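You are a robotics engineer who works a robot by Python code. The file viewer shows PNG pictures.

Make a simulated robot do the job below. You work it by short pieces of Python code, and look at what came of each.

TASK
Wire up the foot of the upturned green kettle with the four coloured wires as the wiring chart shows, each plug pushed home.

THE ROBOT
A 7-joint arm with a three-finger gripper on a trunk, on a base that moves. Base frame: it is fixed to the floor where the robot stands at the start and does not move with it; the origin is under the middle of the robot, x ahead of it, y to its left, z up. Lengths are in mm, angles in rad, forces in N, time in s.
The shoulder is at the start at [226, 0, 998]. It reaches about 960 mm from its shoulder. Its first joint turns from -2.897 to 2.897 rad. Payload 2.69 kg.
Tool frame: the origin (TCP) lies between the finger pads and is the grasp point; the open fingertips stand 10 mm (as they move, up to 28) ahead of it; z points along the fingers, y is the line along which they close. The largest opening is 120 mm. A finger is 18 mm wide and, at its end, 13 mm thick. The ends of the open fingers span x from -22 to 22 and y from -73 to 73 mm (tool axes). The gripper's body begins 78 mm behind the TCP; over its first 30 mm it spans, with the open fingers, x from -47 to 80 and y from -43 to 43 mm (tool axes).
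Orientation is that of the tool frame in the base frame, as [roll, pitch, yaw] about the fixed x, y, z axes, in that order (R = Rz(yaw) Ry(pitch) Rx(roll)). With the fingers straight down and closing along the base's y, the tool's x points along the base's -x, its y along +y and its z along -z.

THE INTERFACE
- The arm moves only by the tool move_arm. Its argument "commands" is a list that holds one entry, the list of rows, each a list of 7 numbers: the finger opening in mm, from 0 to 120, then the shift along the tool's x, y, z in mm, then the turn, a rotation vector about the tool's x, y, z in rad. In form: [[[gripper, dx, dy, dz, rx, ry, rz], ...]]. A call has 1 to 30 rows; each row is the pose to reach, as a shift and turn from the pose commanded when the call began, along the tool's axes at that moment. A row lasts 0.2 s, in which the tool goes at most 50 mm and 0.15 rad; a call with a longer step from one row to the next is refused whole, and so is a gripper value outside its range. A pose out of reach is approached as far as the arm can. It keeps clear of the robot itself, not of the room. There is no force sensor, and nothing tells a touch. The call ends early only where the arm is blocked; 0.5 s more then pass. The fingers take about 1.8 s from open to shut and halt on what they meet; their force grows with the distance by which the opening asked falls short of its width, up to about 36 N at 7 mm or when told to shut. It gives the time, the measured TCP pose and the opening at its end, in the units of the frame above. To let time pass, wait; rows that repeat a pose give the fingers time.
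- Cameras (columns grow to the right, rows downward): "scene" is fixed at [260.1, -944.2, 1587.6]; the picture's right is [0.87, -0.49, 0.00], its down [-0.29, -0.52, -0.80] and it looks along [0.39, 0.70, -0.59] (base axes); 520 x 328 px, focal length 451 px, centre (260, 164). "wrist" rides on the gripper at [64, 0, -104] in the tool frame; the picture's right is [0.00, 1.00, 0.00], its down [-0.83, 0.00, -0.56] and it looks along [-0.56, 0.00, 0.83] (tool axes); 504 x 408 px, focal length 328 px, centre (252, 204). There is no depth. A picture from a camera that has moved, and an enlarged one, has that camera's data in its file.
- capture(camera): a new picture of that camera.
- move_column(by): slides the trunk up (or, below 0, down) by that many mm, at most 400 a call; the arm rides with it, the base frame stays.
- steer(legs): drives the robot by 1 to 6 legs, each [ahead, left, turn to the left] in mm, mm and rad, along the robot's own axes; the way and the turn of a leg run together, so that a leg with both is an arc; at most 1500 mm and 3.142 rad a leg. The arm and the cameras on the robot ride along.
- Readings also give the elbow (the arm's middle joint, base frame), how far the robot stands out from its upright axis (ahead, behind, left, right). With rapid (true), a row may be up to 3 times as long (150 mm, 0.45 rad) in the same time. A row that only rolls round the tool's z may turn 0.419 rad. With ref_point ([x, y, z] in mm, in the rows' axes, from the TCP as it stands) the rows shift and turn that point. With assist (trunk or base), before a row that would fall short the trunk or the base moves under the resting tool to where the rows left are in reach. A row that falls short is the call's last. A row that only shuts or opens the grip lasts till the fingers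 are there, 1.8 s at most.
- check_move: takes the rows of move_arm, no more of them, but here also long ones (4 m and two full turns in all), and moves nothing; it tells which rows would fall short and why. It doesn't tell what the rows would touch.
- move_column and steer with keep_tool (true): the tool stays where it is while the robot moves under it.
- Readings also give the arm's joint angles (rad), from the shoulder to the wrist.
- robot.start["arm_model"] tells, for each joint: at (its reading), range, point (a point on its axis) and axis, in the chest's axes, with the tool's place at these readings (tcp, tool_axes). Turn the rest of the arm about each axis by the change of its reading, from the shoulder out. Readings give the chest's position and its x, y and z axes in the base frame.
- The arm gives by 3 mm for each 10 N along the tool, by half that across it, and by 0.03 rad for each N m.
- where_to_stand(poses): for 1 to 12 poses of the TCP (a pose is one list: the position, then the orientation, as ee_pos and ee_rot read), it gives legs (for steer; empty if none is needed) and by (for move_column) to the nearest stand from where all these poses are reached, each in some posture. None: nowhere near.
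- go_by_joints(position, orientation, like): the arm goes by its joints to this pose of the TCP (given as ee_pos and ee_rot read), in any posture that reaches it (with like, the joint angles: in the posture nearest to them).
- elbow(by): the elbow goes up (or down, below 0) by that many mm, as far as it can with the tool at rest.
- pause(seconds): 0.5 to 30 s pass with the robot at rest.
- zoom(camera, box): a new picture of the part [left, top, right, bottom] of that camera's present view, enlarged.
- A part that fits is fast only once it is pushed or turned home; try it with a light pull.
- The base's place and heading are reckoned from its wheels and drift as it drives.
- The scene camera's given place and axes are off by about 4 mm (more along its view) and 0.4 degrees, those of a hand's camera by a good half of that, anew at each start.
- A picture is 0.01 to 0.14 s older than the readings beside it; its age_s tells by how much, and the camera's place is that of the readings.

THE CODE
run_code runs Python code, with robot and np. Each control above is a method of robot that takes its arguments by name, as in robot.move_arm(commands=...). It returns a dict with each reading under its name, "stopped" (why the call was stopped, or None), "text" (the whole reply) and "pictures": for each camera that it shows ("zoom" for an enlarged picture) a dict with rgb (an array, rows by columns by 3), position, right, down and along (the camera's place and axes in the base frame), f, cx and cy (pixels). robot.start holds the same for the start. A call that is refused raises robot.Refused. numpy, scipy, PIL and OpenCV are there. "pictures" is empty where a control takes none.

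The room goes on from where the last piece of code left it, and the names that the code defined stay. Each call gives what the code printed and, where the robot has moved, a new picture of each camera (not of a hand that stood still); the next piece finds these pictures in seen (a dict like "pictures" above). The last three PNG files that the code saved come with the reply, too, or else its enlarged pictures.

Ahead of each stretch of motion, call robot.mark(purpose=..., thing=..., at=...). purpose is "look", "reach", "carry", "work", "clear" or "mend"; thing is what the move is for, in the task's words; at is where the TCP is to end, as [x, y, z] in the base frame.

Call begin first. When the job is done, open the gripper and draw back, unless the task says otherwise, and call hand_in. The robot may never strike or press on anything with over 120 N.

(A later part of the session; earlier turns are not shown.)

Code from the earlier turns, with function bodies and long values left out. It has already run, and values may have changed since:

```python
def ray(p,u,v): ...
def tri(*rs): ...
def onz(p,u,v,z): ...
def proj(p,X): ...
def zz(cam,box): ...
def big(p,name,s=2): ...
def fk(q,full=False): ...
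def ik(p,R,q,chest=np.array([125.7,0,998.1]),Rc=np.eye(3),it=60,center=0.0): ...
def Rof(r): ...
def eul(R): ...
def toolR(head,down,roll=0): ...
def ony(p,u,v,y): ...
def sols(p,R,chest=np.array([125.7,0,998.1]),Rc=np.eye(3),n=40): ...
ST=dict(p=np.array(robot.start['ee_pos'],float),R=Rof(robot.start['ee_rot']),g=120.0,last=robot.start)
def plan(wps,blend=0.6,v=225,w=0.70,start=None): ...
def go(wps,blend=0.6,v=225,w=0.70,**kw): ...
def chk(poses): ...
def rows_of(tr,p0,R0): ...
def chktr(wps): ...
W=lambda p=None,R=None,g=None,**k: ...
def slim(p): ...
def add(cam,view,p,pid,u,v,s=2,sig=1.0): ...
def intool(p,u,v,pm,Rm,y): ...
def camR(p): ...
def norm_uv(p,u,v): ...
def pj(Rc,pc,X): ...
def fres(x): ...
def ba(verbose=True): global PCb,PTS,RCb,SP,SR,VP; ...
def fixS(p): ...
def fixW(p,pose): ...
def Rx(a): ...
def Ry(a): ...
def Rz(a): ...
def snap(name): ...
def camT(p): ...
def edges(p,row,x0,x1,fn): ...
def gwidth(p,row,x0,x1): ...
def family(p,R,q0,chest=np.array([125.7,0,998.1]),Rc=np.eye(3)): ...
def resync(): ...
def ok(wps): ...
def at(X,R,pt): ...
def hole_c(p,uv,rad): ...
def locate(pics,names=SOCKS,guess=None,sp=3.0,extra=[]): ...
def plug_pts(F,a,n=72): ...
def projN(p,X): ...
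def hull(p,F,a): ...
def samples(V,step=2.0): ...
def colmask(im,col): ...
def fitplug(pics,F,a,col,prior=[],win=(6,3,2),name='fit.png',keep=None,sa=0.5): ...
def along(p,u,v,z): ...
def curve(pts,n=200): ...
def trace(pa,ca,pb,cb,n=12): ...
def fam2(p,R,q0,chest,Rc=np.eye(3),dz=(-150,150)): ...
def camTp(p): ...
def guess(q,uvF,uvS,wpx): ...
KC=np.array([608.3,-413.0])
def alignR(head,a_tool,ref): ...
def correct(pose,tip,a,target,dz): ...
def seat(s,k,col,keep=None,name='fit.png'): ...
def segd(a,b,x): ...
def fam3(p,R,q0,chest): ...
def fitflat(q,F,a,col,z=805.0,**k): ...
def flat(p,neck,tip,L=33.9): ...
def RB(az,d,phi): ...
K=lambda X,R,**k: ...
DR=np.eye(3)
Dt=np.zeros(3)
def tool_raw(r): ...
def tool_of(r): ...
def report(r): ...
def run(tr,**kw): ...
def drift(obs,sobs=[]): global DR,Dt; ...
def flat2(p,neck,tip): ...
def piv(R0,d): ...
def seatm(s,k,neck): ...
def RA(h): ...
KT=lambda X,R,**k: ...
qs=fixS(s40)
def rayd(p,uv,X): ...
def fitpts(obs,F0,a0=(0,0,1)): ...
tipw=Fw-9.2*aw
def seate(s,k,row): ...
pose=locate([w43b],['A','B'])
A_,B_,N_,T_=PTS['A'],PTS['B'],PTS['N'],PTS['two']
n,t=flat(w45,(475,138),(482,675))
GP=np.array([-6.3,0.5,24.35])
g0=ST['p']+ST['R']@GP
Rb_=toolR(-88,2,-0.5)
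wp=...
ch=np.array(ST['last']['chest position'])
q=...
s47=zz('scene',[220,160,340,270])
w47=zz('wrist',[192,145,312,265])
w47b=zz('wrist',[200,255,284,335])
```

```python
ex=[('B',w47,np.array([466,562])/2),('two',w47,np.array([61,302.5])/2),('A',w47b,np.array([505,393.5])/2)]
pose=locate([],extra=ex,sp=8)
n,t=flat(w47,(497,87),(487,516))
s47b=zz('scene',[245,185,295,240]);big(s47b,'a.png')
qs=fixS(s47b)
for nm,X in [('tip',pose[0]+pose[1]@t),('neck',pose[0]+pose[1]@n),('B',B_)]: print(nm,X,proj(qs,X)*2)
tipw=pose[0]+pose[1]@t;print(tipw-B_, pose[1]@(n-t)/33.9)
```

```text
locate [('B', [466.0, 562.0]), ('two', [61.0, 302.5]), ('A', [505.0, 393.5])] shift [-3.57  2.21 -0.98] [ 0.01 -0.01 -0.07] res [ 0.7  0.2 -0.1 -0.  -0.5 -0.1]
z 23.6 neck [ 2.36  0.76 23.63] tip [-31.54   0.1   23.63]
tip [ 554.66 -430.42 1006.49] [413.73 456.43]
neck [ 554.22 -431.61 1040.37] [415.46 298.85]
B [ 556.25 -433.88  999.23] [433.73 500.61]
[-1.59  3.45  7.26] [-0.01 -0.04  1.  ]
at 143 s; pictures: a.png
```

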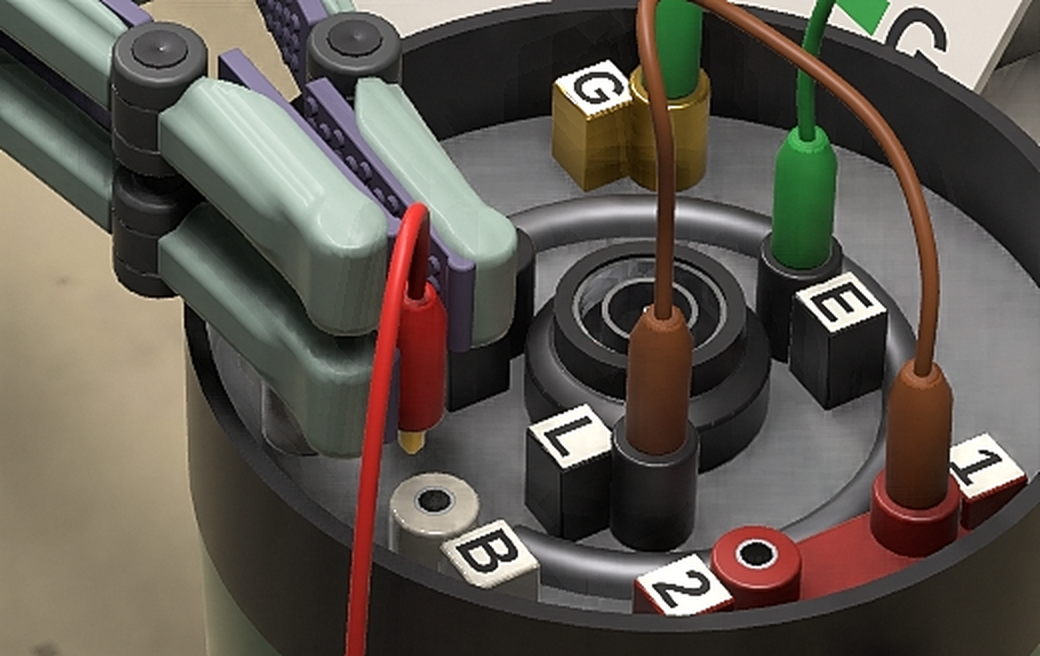

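```python
qw=fixW(w47,pose);qs=fixS(s47b)
tipw,e=tri(ray(qw,487/2,516/2),ray(qs,413/2,452/2));print(tipw-B_,e,pose[1].T@(tipw-pose[0]))
nk,e=tri(ray(qw,497/2,87/2),ray(qs,418/2,295/2));print(nk-B_,e,pose[1].T@(nk-pose[0]),np.linalg.norm(nk-tipw))
print(pose[0]-ST['p'])
```

```text
[-1.53  3.95  7.7 ] [0.09, 0.09] [-31.12   0.02  23.12]
[-1.77  2.51 41.4 ] [0.3, 0.3] [ 2.61  0.49 23.38] 33.73069109856263
[-1.83  2.75  0.77]
at 143 s; pictures: none, as the robot has not moved
```

```python
dd=np.array([-1.83,2.75,0]);Dt=Dt+dd;ST['p']=ST['p']+dd
TIP=np.array([-31.3,0.05,23.4]);GP=np.array([-6.3,0.45,23.45])
tipw=B_+[-1.55,3.7,7.5];a=np.array([-0.010,-0.037,1]);a/=np.linalg.norm(a)
p1,R1=correct(pose,tipw,a,B_,2.5)
wp=[W(p1,R1,v=30,w=0.2),W(p1+[0,0,-5.5],R1,v=15)]
print(p1,ok(wp))
robot.mark(purpose='carry',thing='red wire, first plug into socket B',at=wp[-1]['p'].round(1).tolist())
r=go(wp,blend=0.3)
s48=zz('scene',[245,185,295,240]);big(s48,'a.png')
w48=zz('wrist',[192,145,312,265]);big(w48,'b.png')
```

```text
5 every row is in reach
[ 556.03 -410.43 1032.21] True
rows 5
t 144.1 pos [ 556.02 -410.57 1029.  ] err [-0.01 -0.14  2.29] rot err(deg) [-0.18 -0.11  0.09] grip 9.6 stopped None
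   q [-1.482, 1.269, 1.381, 2.149, 0.384, 0.962, 1.166] elbow [243.3, -4.6, 917.6] chest [77.4, -344.8, 1020.0]
at 144 s; pictures: scene, wrist, a.png, b.png
```

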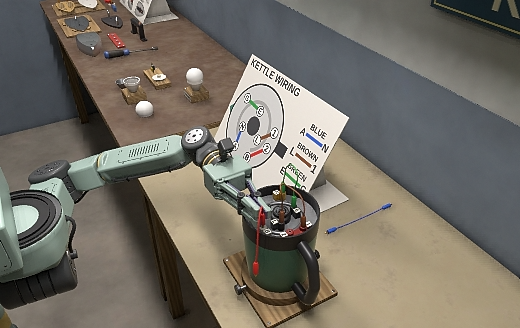

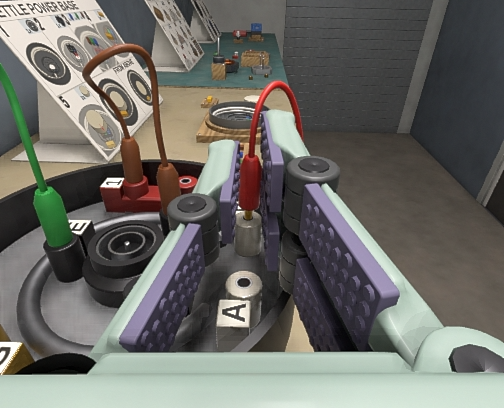

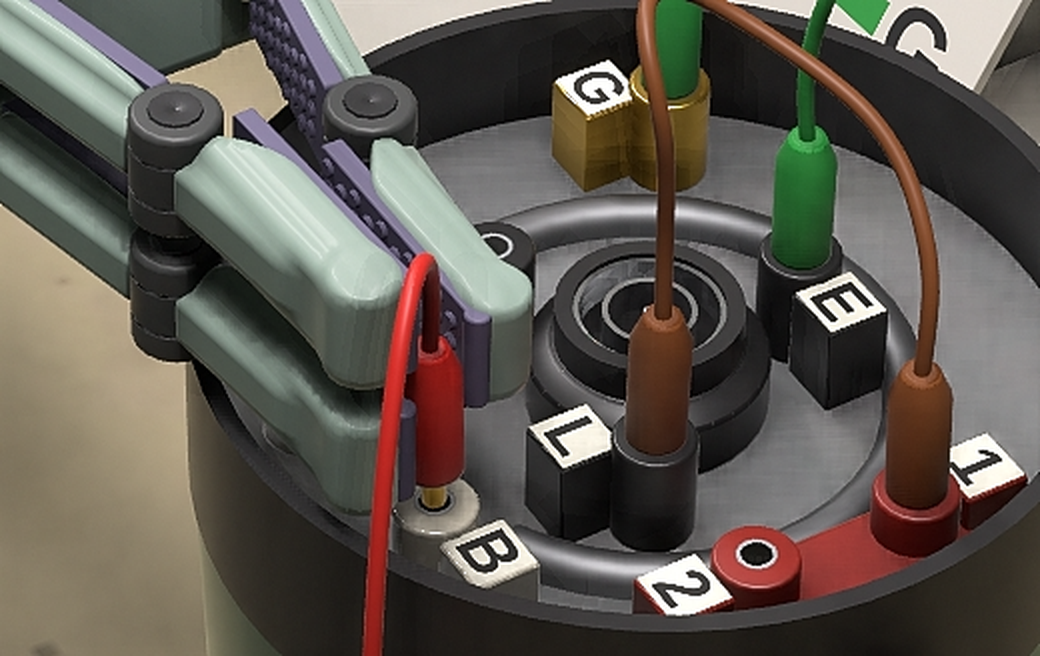

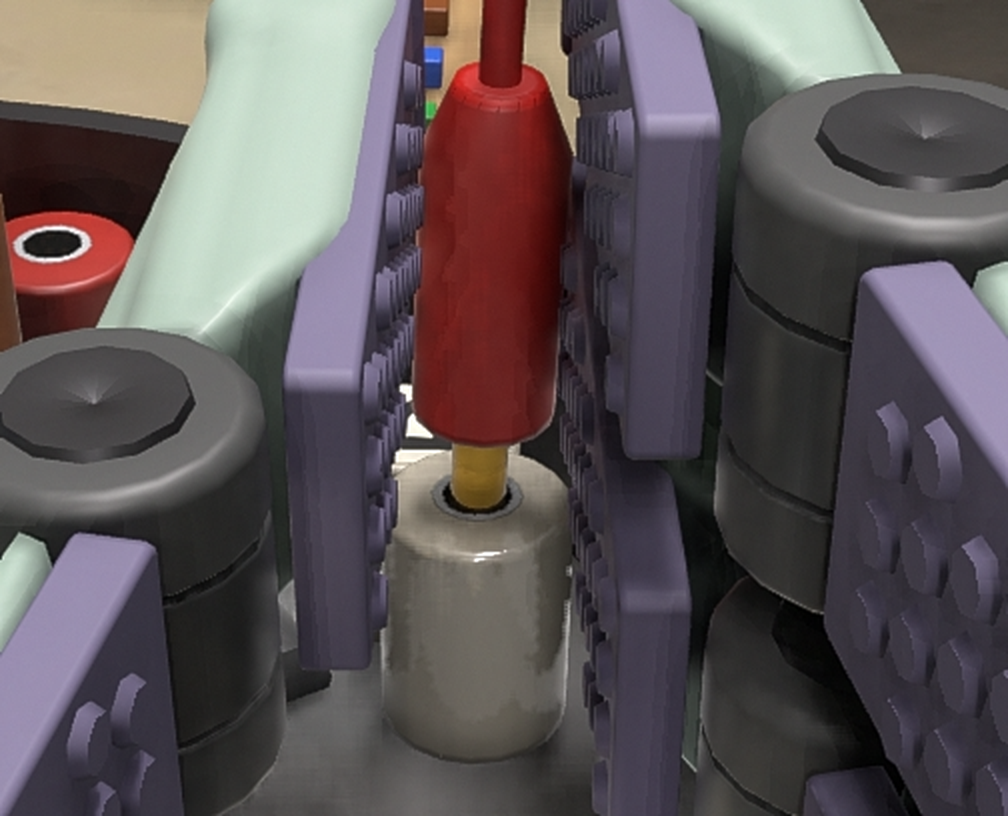

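```python
w48b=zz('wrist',[200,245,284,325])
ex=[('B',w48,np.array([478,496.5])/2),('two',w48,np.array([52,244])/2)]
pose=locate([w48b],['A'],extra=ex,sp=4)
print(pose[0]-ST['p'])
qw=fixW(w48,pose);qs=fixS(s48)
nk,e=tri(ray(qw,501/2,87/2),ray(qs,434/2,349/2));print(nk-B_,e,pose[1].T@(nk-pose[0]))
print('GP',pose[0]+pose[1]@GP-B_)
seate(s48,'B',486)
```

```text
locate [('B', [478.0, 496.5]), ('two', [52.0, 244.0]), ('A', [523.3, 383.6])] shift [-0.54 -0.02 -0.48] [-0.03  0.   -0.16] res [ 0.1 -0.2  0.3 -0.  -0.4  0.2]
[-0.55 -0.16  1.81]
[-0.61 -0.21 32.02] [0.38, 0.38] [ 2.59  0.67 23.5 ]
GP [-0.55 -0.2  23.13]
B face height 7.9
at 144 s; pictures: 307_zoom.png
```

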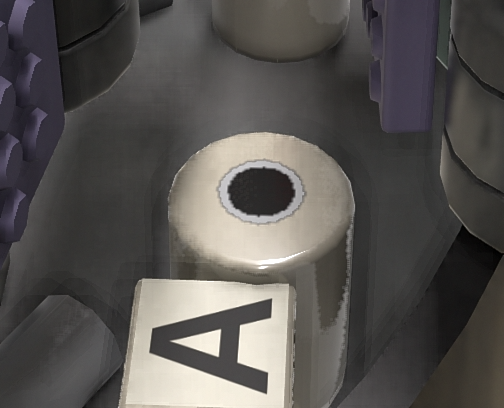

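```python
R0=ST['R'].copy();c0=ST['p']+R0@GP+[0.5,0.2,0]
wp=[K(c0+[0,0,-2.4],piv(R0,0.7),T=0.4)]+[K(c0+[0,0,-2.4-1.5*min(1,d/30)],piv(R0,d),w=0.5) for d in np.linspace(5,65,13)]
print(ok(wp))
q=np.array(ST['last']['joint angles']);ch=np.array(ST['last']['chest position'])
for i,(p,R,g) in enumerate(plan(wp)):
    q,e=ik(DR.T@(p-Dt),DR.T@R,q,ch)
    if i%3==0: print(i,p,q,round(e,4),fk(q,True)[2][3]+ch)
```

```text
16 every row is in reach
True
0 [ 556.07 -410.42 1026.54] [-1.48  1.27  1.38  2.15  0.39  0.97  1.17] 0.0 [242.69  -3.29 920.14]
3 [ 556.53 -410.79 1025.95] [-1.48  1.33  1.37  2.14  0.4   0.97  1.14] 0.0 [245.1    1.52 940.39]
6 [ 556.79 -413.65 1030.63] [-1.45  1.56  1.32  2.13  0.44  1.01  1.03] 0.0 [ 255.28    8.45 1023.39]
9 [ 557.05 -418.23 1035.16] [-1.41  1.79  1.27  2.1   0.49  1.07  0.93] 0.0 [ 266.94   -5.75 1108.81]
12 [ 557.33 -424.03 1038.72] [-1.35  2.01  1.24  2.06  0.53  1.16  0.83] 0.0 [ 279.59  -39.42 1184.8 ]
15 [ 557.53 -429.05 1040.37] [-1.28  2.16  1.24  2.02  0.58  1.24  0.75] 0.0001 [ 292.1   -74.12 1230.8 ]
at 144 s; pictures: scene, wrist
```

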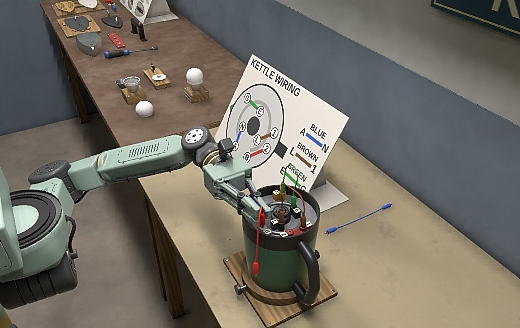

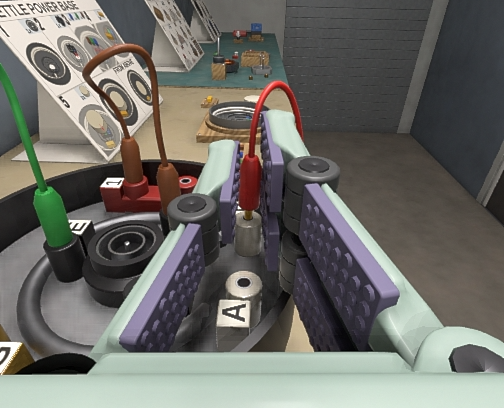

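```python
robot.mark(purpose='work',thing='red plug in socket B: tip the hand up to press',at=wp[-1]['p'].round(1).tolist())
r=go(wp,blend=0.3)
s49=zz('scene',[245,185,295,240]);big(s49,'a.png')
w49=zz('wrist',[192,135,312,255]);big(w49,'b.png')
```

```text
rows 16
t 147.8 pos [ 558.21 -428.66 1042.1 ] err [0.66 0.77 1.64] rot err(deg) [-0.11 -0.08  0.26] grip 9.6 stopped None
   q [-1.183, 1.951, 1.134, 2.019, 0.785, 1.396, 0.555] elbow [330.3, -54.3, 1164.6] chest [77.6, -344.9, 1019.6]
at 148 s; pictures: scene, wrist, a.png, b.png
```

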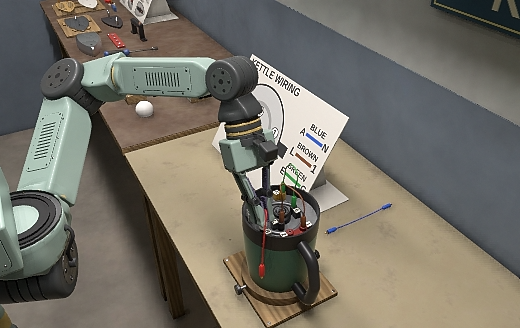

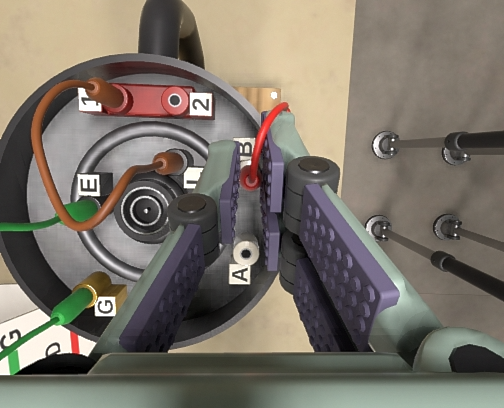

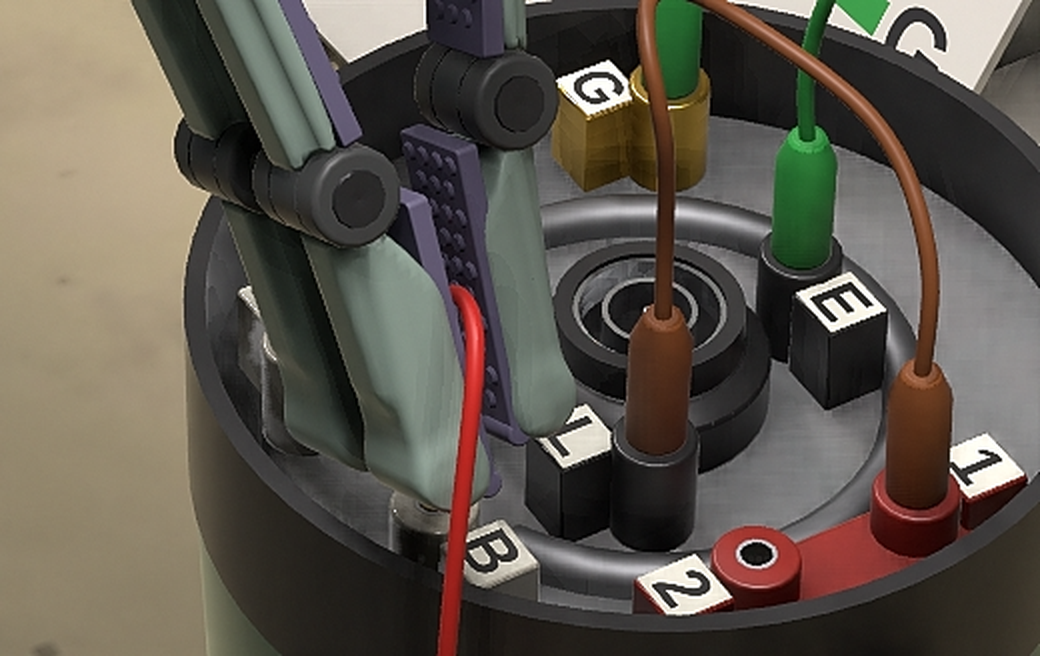

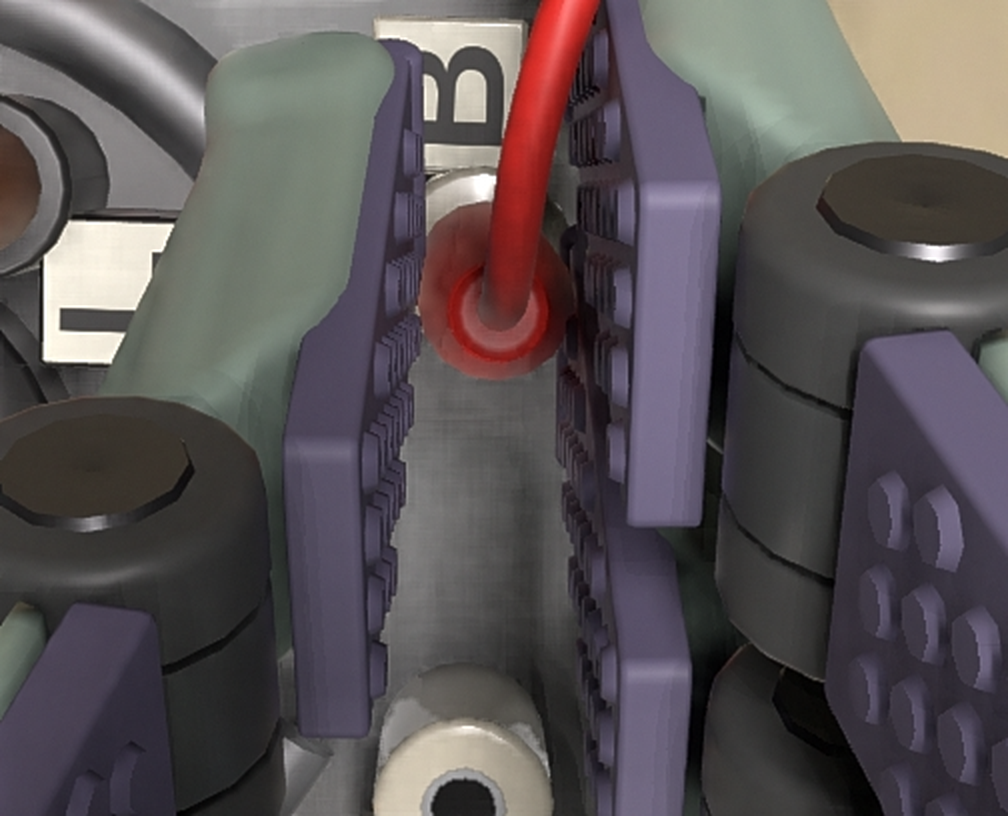

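```python
w49b=zz('wrist',[205,220,289,288]);w49c=zz('wrist',[135,66,219,134])
pose=locate([w49b,w49c],['A','two'],sp=2)
print(pose[0]-ST['p'])
qw=fixW(w49,pose)
print('GP',pose[0]+pose[1]@GP-B_)
for h in [24.7,27,29,31]:
    print(h,onz(qw,499/2,312/2,B_[2]+h)-B_, onz(qw,497.5/2,302/2,B_[2]+h-5)-B_)
print('post',proj(qw,B_)*2,proj(qw,B_+[0,-7,0])*2)
big(w49b,'a.png');big(w49c,'b.png')
```

```text
locate [('A', [493.0, 407.6]), ('two', [477.3, 411.5])] shift [-1.47 -1.05 -0.22] [ 0.01  0.01 -0.13] res [-0.2  0.1  0.3 -0.1]
[-0.81 -0.28  1.43]
GP [-0.25 -0.14 18.77]
24.7 [-0.66  1.71 24.7 ] [-0.66  1.45 19.7 ]
27 [-0.6   1.53 27.  ] [-0.6   1.28 22.  ]
29 [-0.55  1.37 29.  ] [-0.56  1.13 24.  ]
31 [-0.5   1.21 31.  ] [-0.51  0.99 26.  ]
post [483.88 262.12] [487.41 166.52]
at 148 s; pictures: a.png, b.png
```

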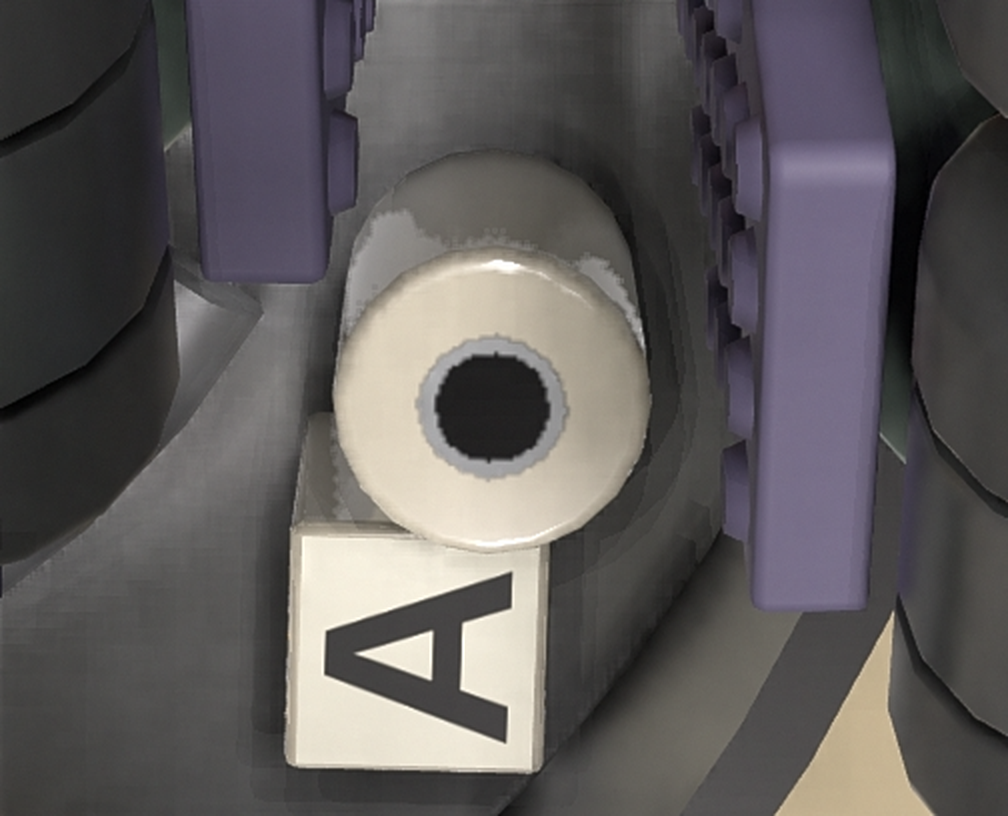

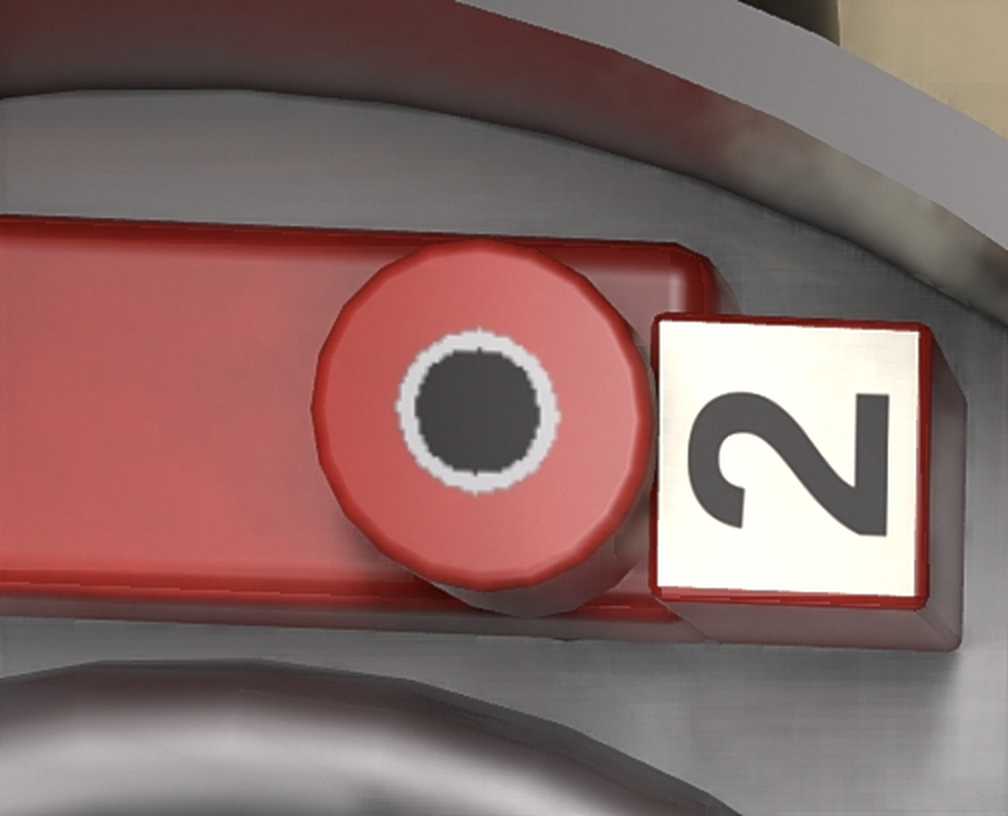

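```python
R0=ST['R'].copy();c0=ST['p']+R0@GP
wp=[K(c0+[0.45,-1.2,-0.5],piv(R0,1),T=0.4),K(c0+[0.45,-2.1,-8],piv(R0,1),v=12)]
robot.mark(purpose='work',thing='press the red plug home in socket B',at=wp[-1]['p'].round(1).tolist())
r=go(wp,blend=0.3)
w50=zz('wrist',[192,135,312,255]);big(w50,'b.png')
w50b=zz('wrist',[205,220,289,288]);w50c=zz('wrist',[135,66,219,134])
pose=locate([w50b,w50c],['A','two'],sp=2)
print(pose[0]-ST['p'],'GP',pose[0]+pose[1]@GP-B_)
s50=zz('scene',[245,185,295,240]);big(s50,'a.png')
```

```text
rows 7
t 149.8 pos [ 559.92 -430.25 1036.9 ] err [1.91 1.7  4.37] rot err(deg) [ 0.04 -0.28  0.08] grip 9.2 stopped None
   q [-1.143, 1.908, 1.124, 2.021, 0.84, 1.438, 0.515] elbow [345.2, -53.5, 1154.5] chest [76.9, -344.5, 1020.2]
Traceback (most recent call last):
  File "code110", line 7, in <module>
    pose=locate([w50b,w50c],['A','two'],sp=2)
  File "code34", line 30, in locate
    r=least_squares(res,np.zeros(6),loss='soft_l1')
  File "code34", line 29, in res
    return np.r_[np.concatenate([(pj(R@RCb,P+R@PCb,PTS[k])-norm_uv(p,*c))*np.linalg.norm(PTS[k]-P-R@PCb)/0.12 for k,p,c in obs]),x[:3]/sp,x[3:]/0.003]
                 ~~~~~~~~~~~~~~^^^^^^^^^^^^^^^^^^^^^^^^^^^^^^^^^^^^^^^^^^^^^^^^^^^^^^^^^^^^^^^^^^^^^^^^^^^^^^^^^^^^^^^^^^^^^^^^^
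ValueError: need at least one array to concatenate
at 150 s; pictures: scene, wrist, b.png
```

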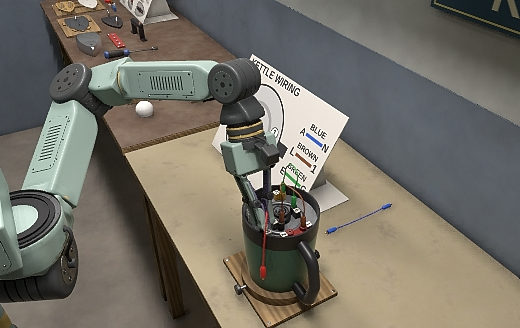

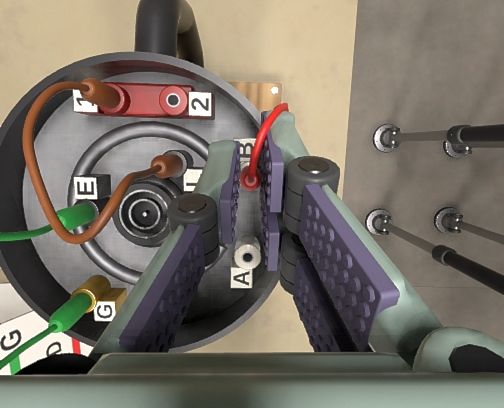

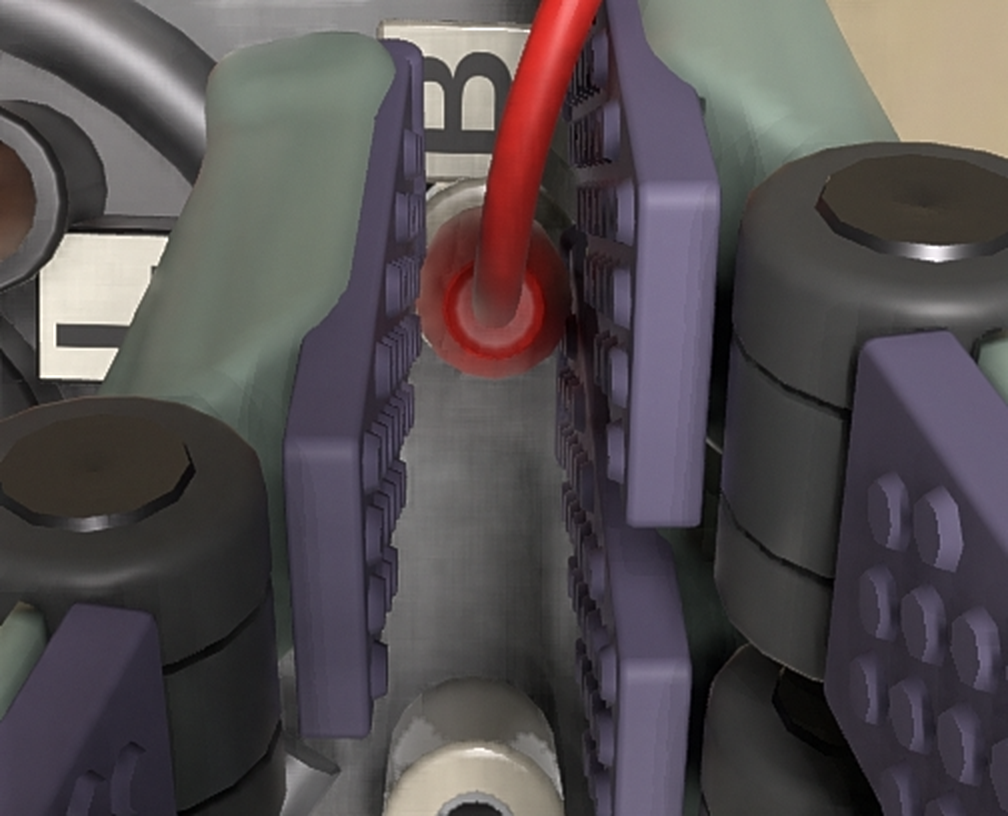

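```python
def loc2(pics,names,offs=((0,0,0),(-1.5,0,0),(1.5,0,0),(0,-1.5,0),(0,1.5,0),(-1.5,-1.5,0),(1.5,1.5,0),(1.5,-1.5,0),(-1.5,1.5,0)),sp=2.5):
    p0,R0=tool_of(ST['last']);ex=[]
    for p in pics:
        for k in names:
            for o in offs:
                q=fixW(p,(p0+o,R0));uv=proj(q,PTS[k]);rad=2.2*p['f']/((PTS[k]-q['position'])@q['along'])
                if not(0<uv[0]<p['rgb'].shape[1] and 0<uv[1]<p['rgb'].shape[0]): continue
                c=hole_c(p,uv,rad)
                if c is not None: ex.append((k,p,c));break
    return locate([],extra=ex,sp=sp)
pose=loc2([w50b,w50c],['A','two'])
print(pose[0]-ST['p'],'GP',pose[0]+pose[1]@GP-B_)
qw=fixW(w50,pose)
print(onz(qw,493/2,311/2,B_[2]+24.7)-B_)
s50=zz('scene',[245,185,295,240]);big(s50,'a.png');big(w50b,'b.png');big(w50c,'c.png')
```

```text
locate [('A', [512.7, 449.7]), ('two', [457.6, 410.2])] shift [-2.68 -0.81  0.13] [ 0.02  0.01 -0.26] res [-0.3  0.2  0.4 -0.2]
[-0.77  0.89  4.51] GP [ 0.29 -1.01 13.83]
[ 0.35  0.19 24.7 ]
at 150 s; pictures: a.png, b.png, c.png
```

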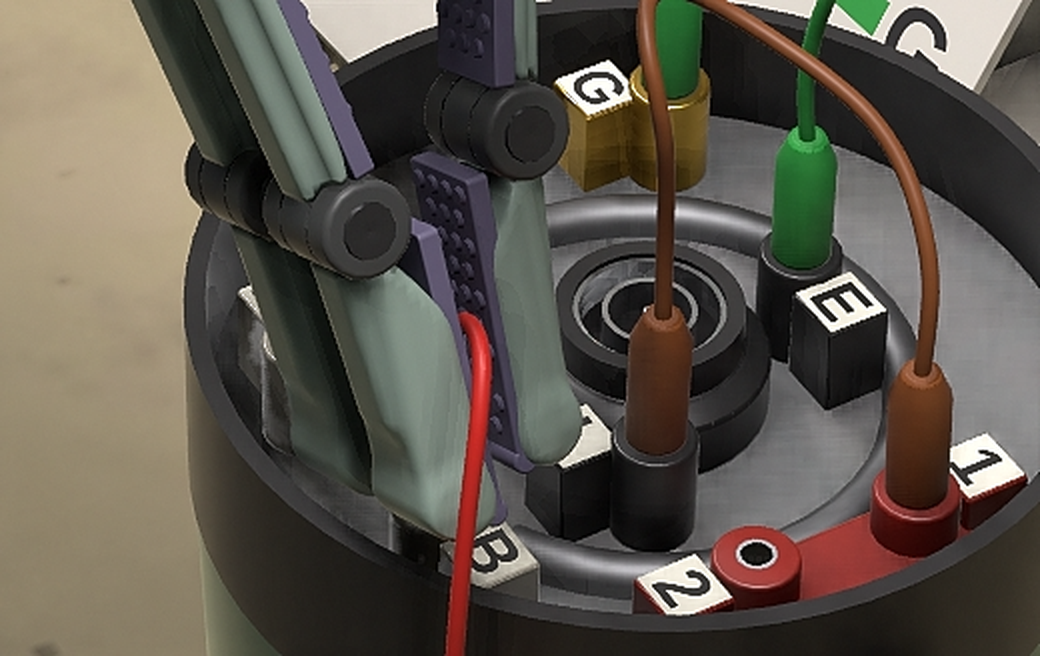

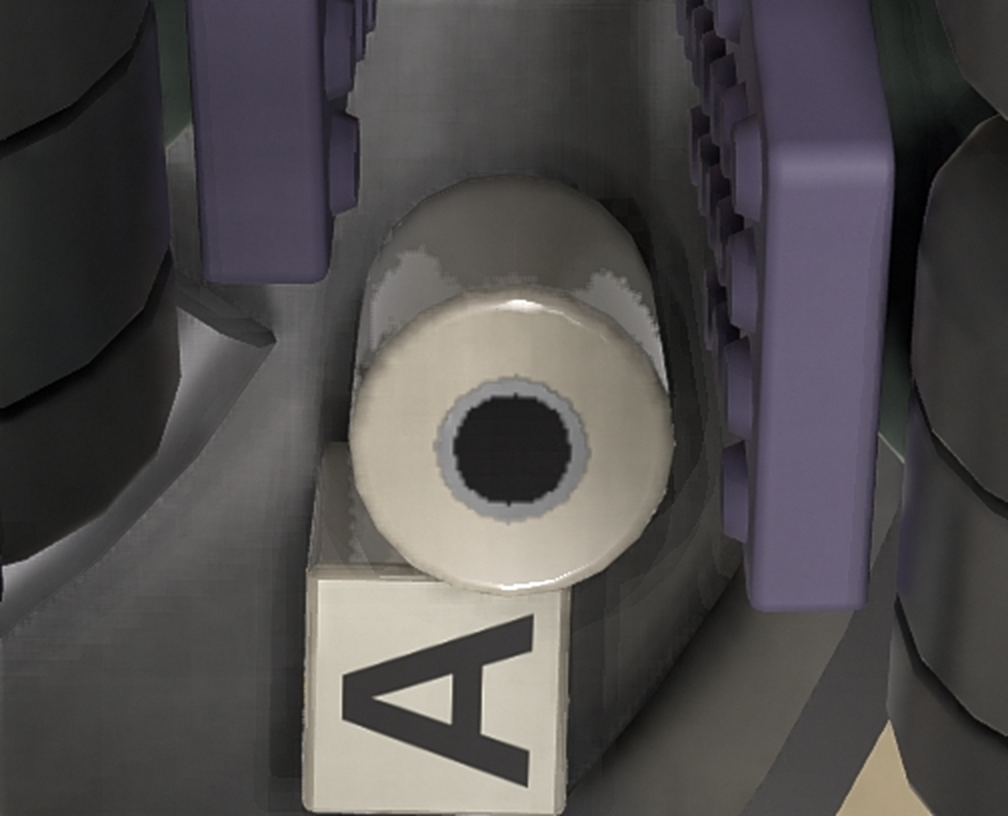

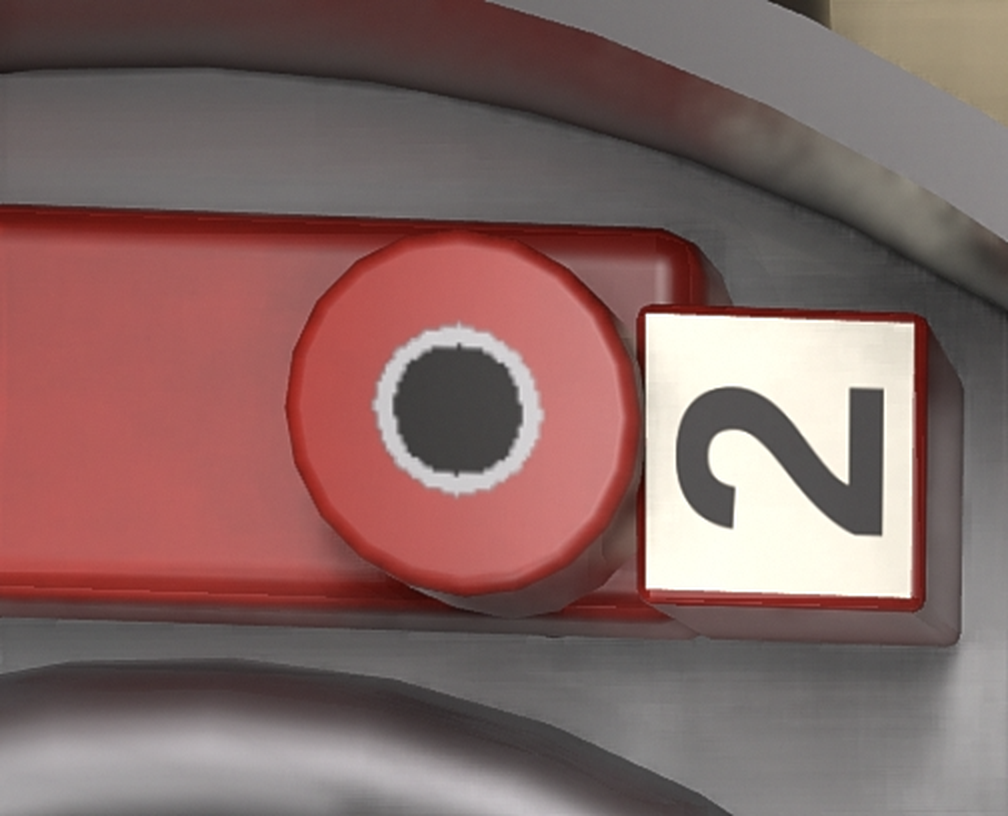

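```python
wp=[W(ST['p']+[0,-0.4,-2.5],v=10)]
robot.mark(purpose='work',thing='press the red plug home in socket B',at=wp[-1]['p'].round(1).tolist())
r=go(wp,blend=0.2)
w51=zz('wrist',[192,135,312,255]);big(w51,'b.png')
w51b=zz('wrist',[205,220,289,288]);w51c=zz('wrist',[135,66,219,134])
pose=loc2([w51b,w51c],['A','two'])
print(pose[0]-ST['p'],'GP',pose[0]+pose[1]@GP-B_)
s51=zz('scene',[245,185,295,240]);big(s51,'a.png')
```

```text
rows 3
t 150.5 pos [ 559.82 -430.35 1036.7 ] err [1.81 2.   6.67] rot err(deg) [-0.02 -0.28  0.03] grip 9.2 stopped None
   q [-1.145, 1.906, 1.126, 2.023, 0.841, 1.436, 0.515] elbow [343.7, -51.6, 1153.7] chest [77.6, -345.0, 1021.8]
locate [('A', [512.7, 455.0]), ('two', [458.4, 414.1])] shift [-2.56 -0.84  0.22] [ 0.01  0.01 -0.18] res [-0.3  0.2  0.3 -0.2]
[-0.75  1.15  6.89] GP [ 0.32 -1.17 13.72]
at 151 s; pictures: scene, wrist, b.png, a.png
```

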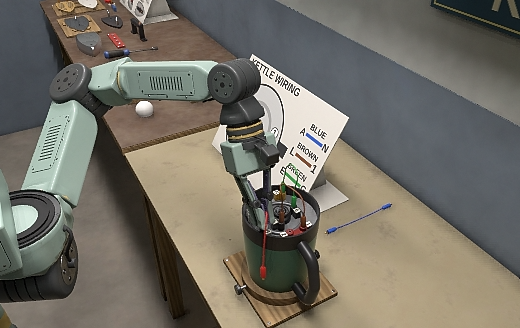

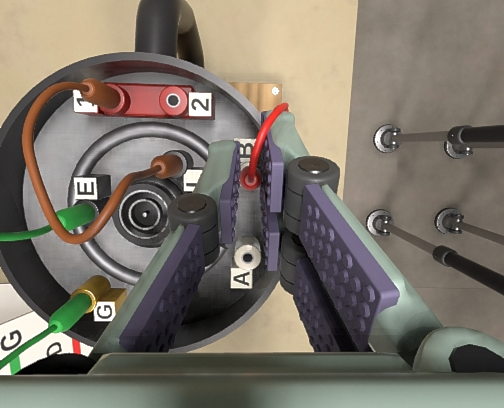

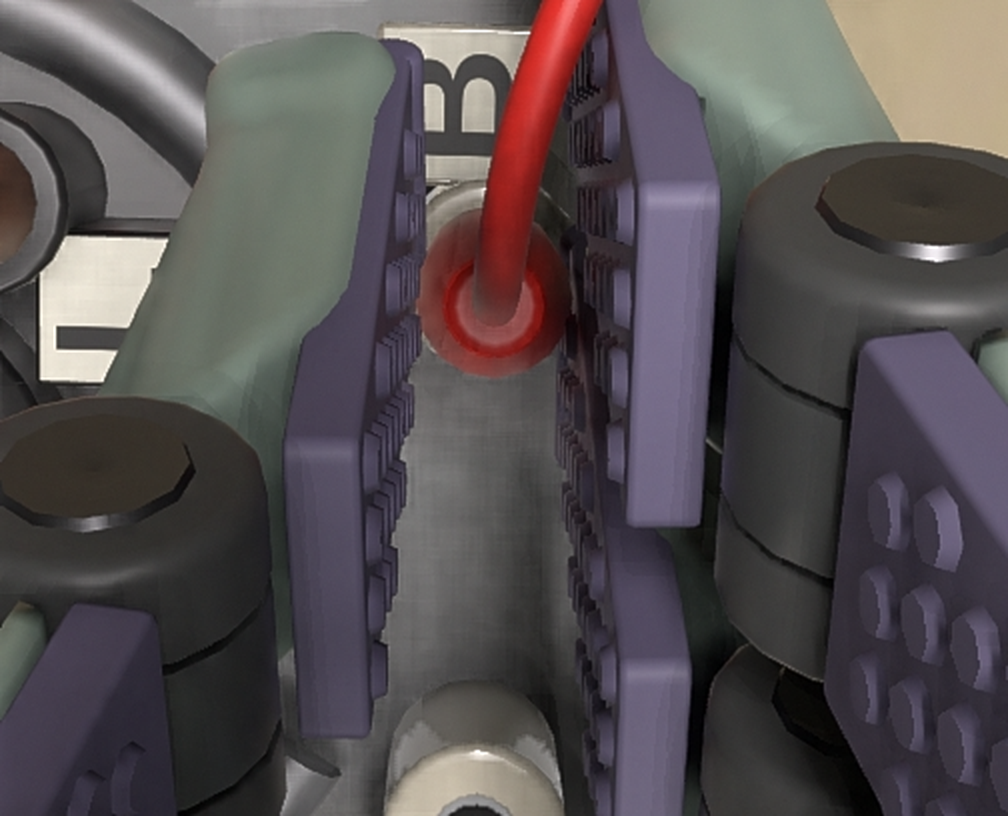

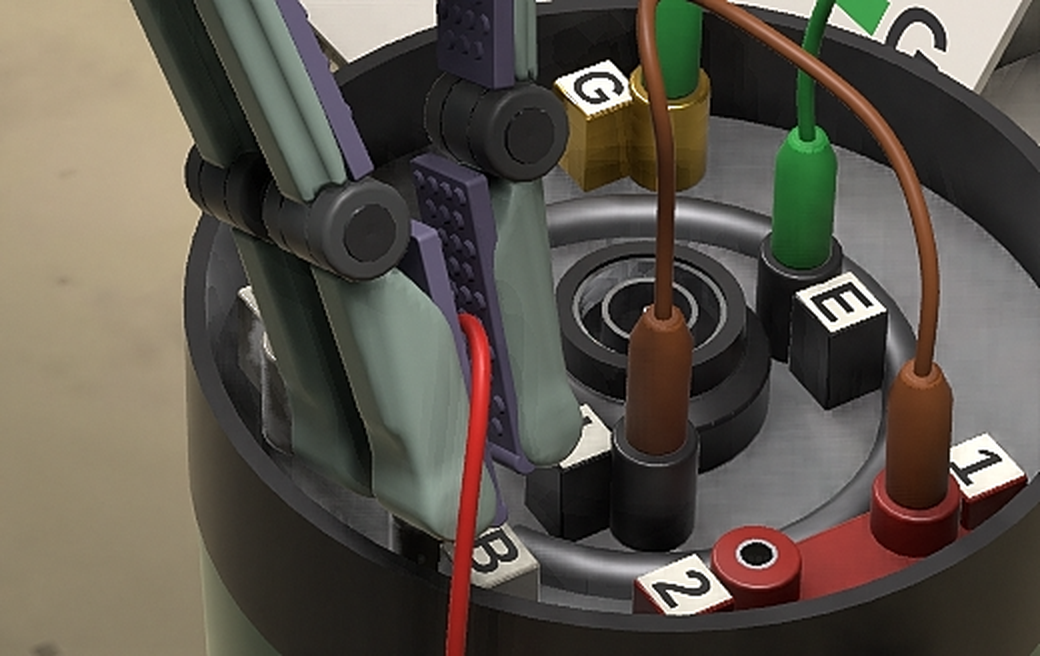

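```python
wp=[W(ST['p']+[-0.2,1.5,7.6],v=15)]
robot.mark(purpose='work',thing='light pull on the red plug in socket B',at=wp[-1]['p'].round(1).tolist())
r=go(wp,blend=0.2)
w52=zz('wrist',[192,135,312,255]);big(w52,'b.png')
w52b=zz('wrist',[205,220,289,288]);w52c=zz('wrist',[135,66,219,134])
pose=loc2([w52b,w52c],['A','two'])
print(pose[0]-ST['p'],'GP',pose[0]+pose[1]@GP-B_)
s52=zz('scene',[235,225,295,290]);big(s52,'a.png')
w52d=zz('wrist',[230,70,330,151]);big(w52d,'c.png')
```

```text
rows 4
t 151.4 pos [ 559.82 -430.35 1036.8 ] err [ 2.01  0.5  -0.83] rot err(deg) [-0.02 -0.17 -0.02] grip 9.2 stopped None
   q [-1.147, 1.908, 1.122, 2.023, 0.838, 1.438, 0.515] elbow [343.7, -51.6, 1153.7] chest [77.7, -344.5, 1021.0]
locate [('A', [513.0, 455.1]), ('two', [456.4, 415.2])] shift [-2.52 -0.85  0.13] [ 0.01  0.01 -0.19] res [-0.3  0.2  0.3 -0.2]
[-0.51 -0.36 -0.69] GP [ 0.31 -1.18 13.74]
at 151 s; pictures: scene, wrist, b.png, a.png, c.png
```

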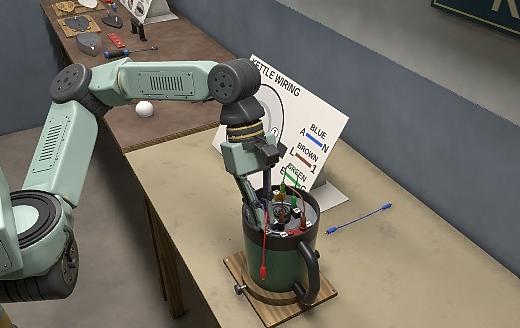

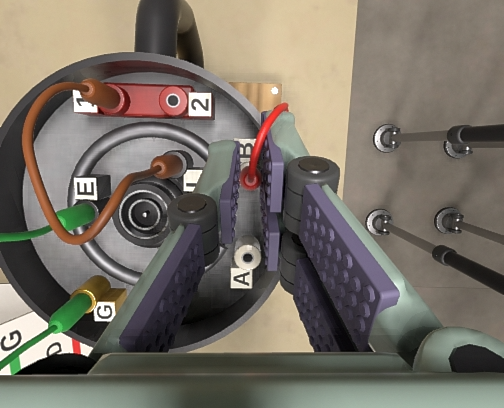

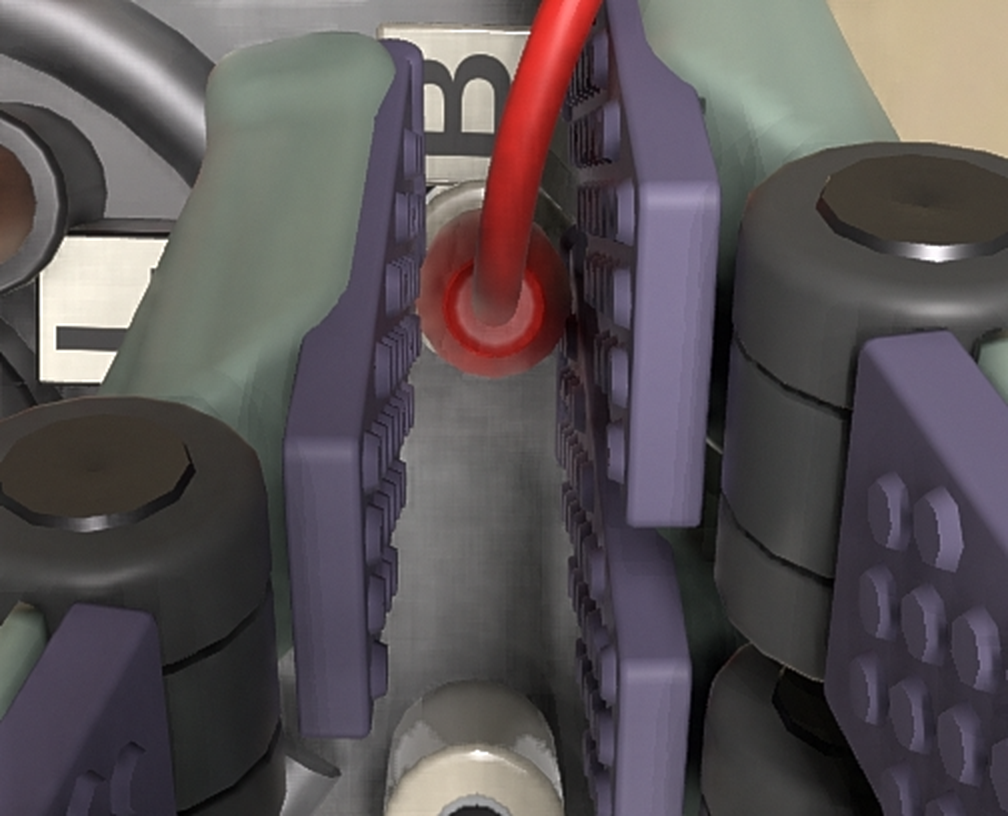

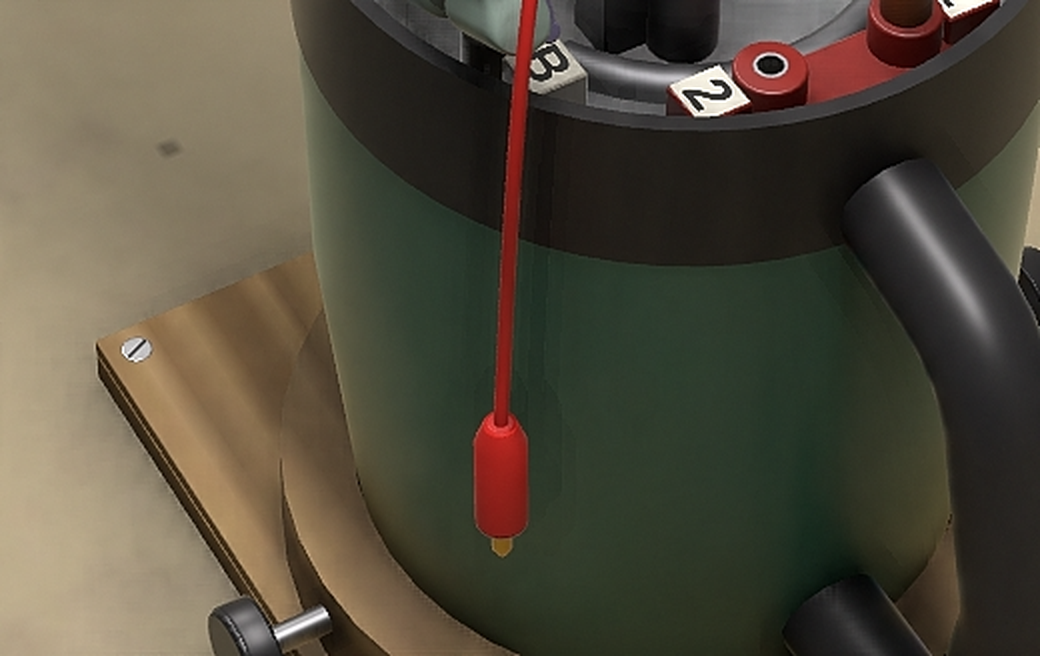

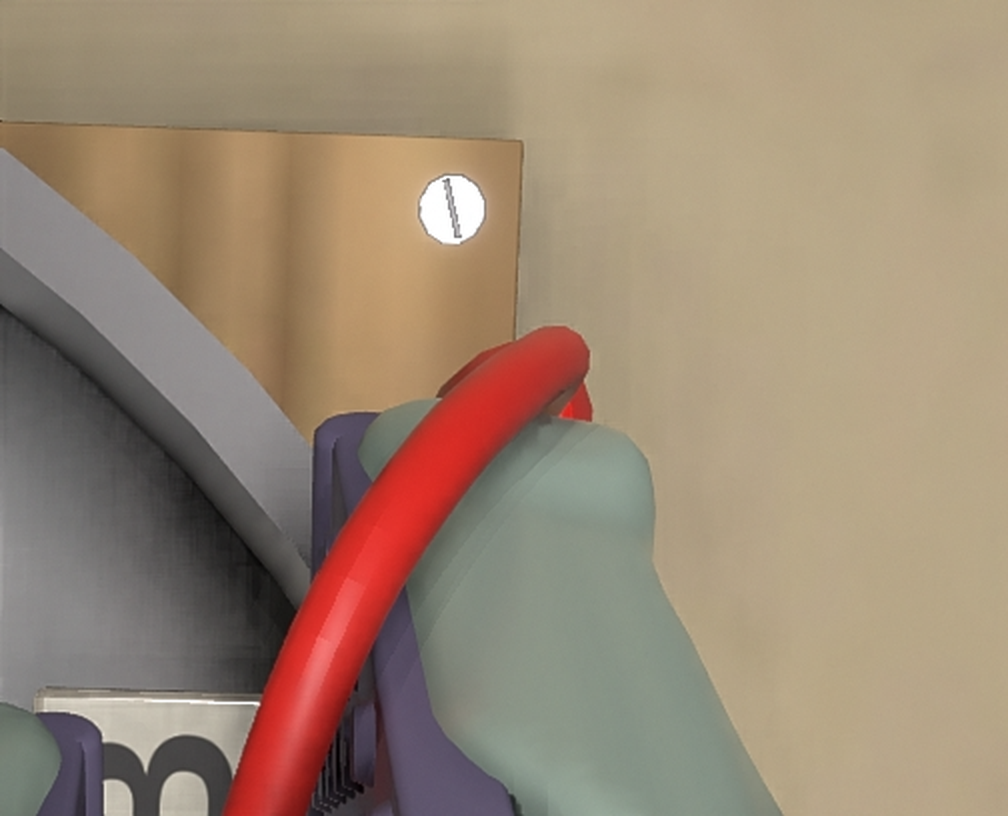

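```python
qs=fixS(s52);qw=fixW(w52d,pose)
N2,e=tri(ray(qs,502/2,427/2),ray(qw,555/2,412/2));print(N2,e,np.hypot(*(N2[:2]-KC[:2])))
F2,a2=fitplug([qs],N2-[0,0,24.7],[0,0,1],'red',prior=[lambda F,a:(F+a*24.7-N2)/1.0])
print(np.degrees(np.arctan2(*(KC[:2]-F2[:2])[::-1])),np.degrees(np.arctan2(*(F2[:2]-B_[:2])[::-1])),np.hypot(*(F2[:2]-B_[:2])))
```

```text
[ 534.58 -472.19  939.49] [0.82, 0.82] 94.54138579437067
face [ 534.69 -473.65  915.15] axis [0.024, 0.065, 0.998] tip [ 534.46 -474.27  905.57] n [78] med 0.2 sd [0.34 0.58 0.84] [0.18 0.38]
39.48732842777955 -118.46427040479774 45.24268380749881
at 151 s; pictures: fit.png
```

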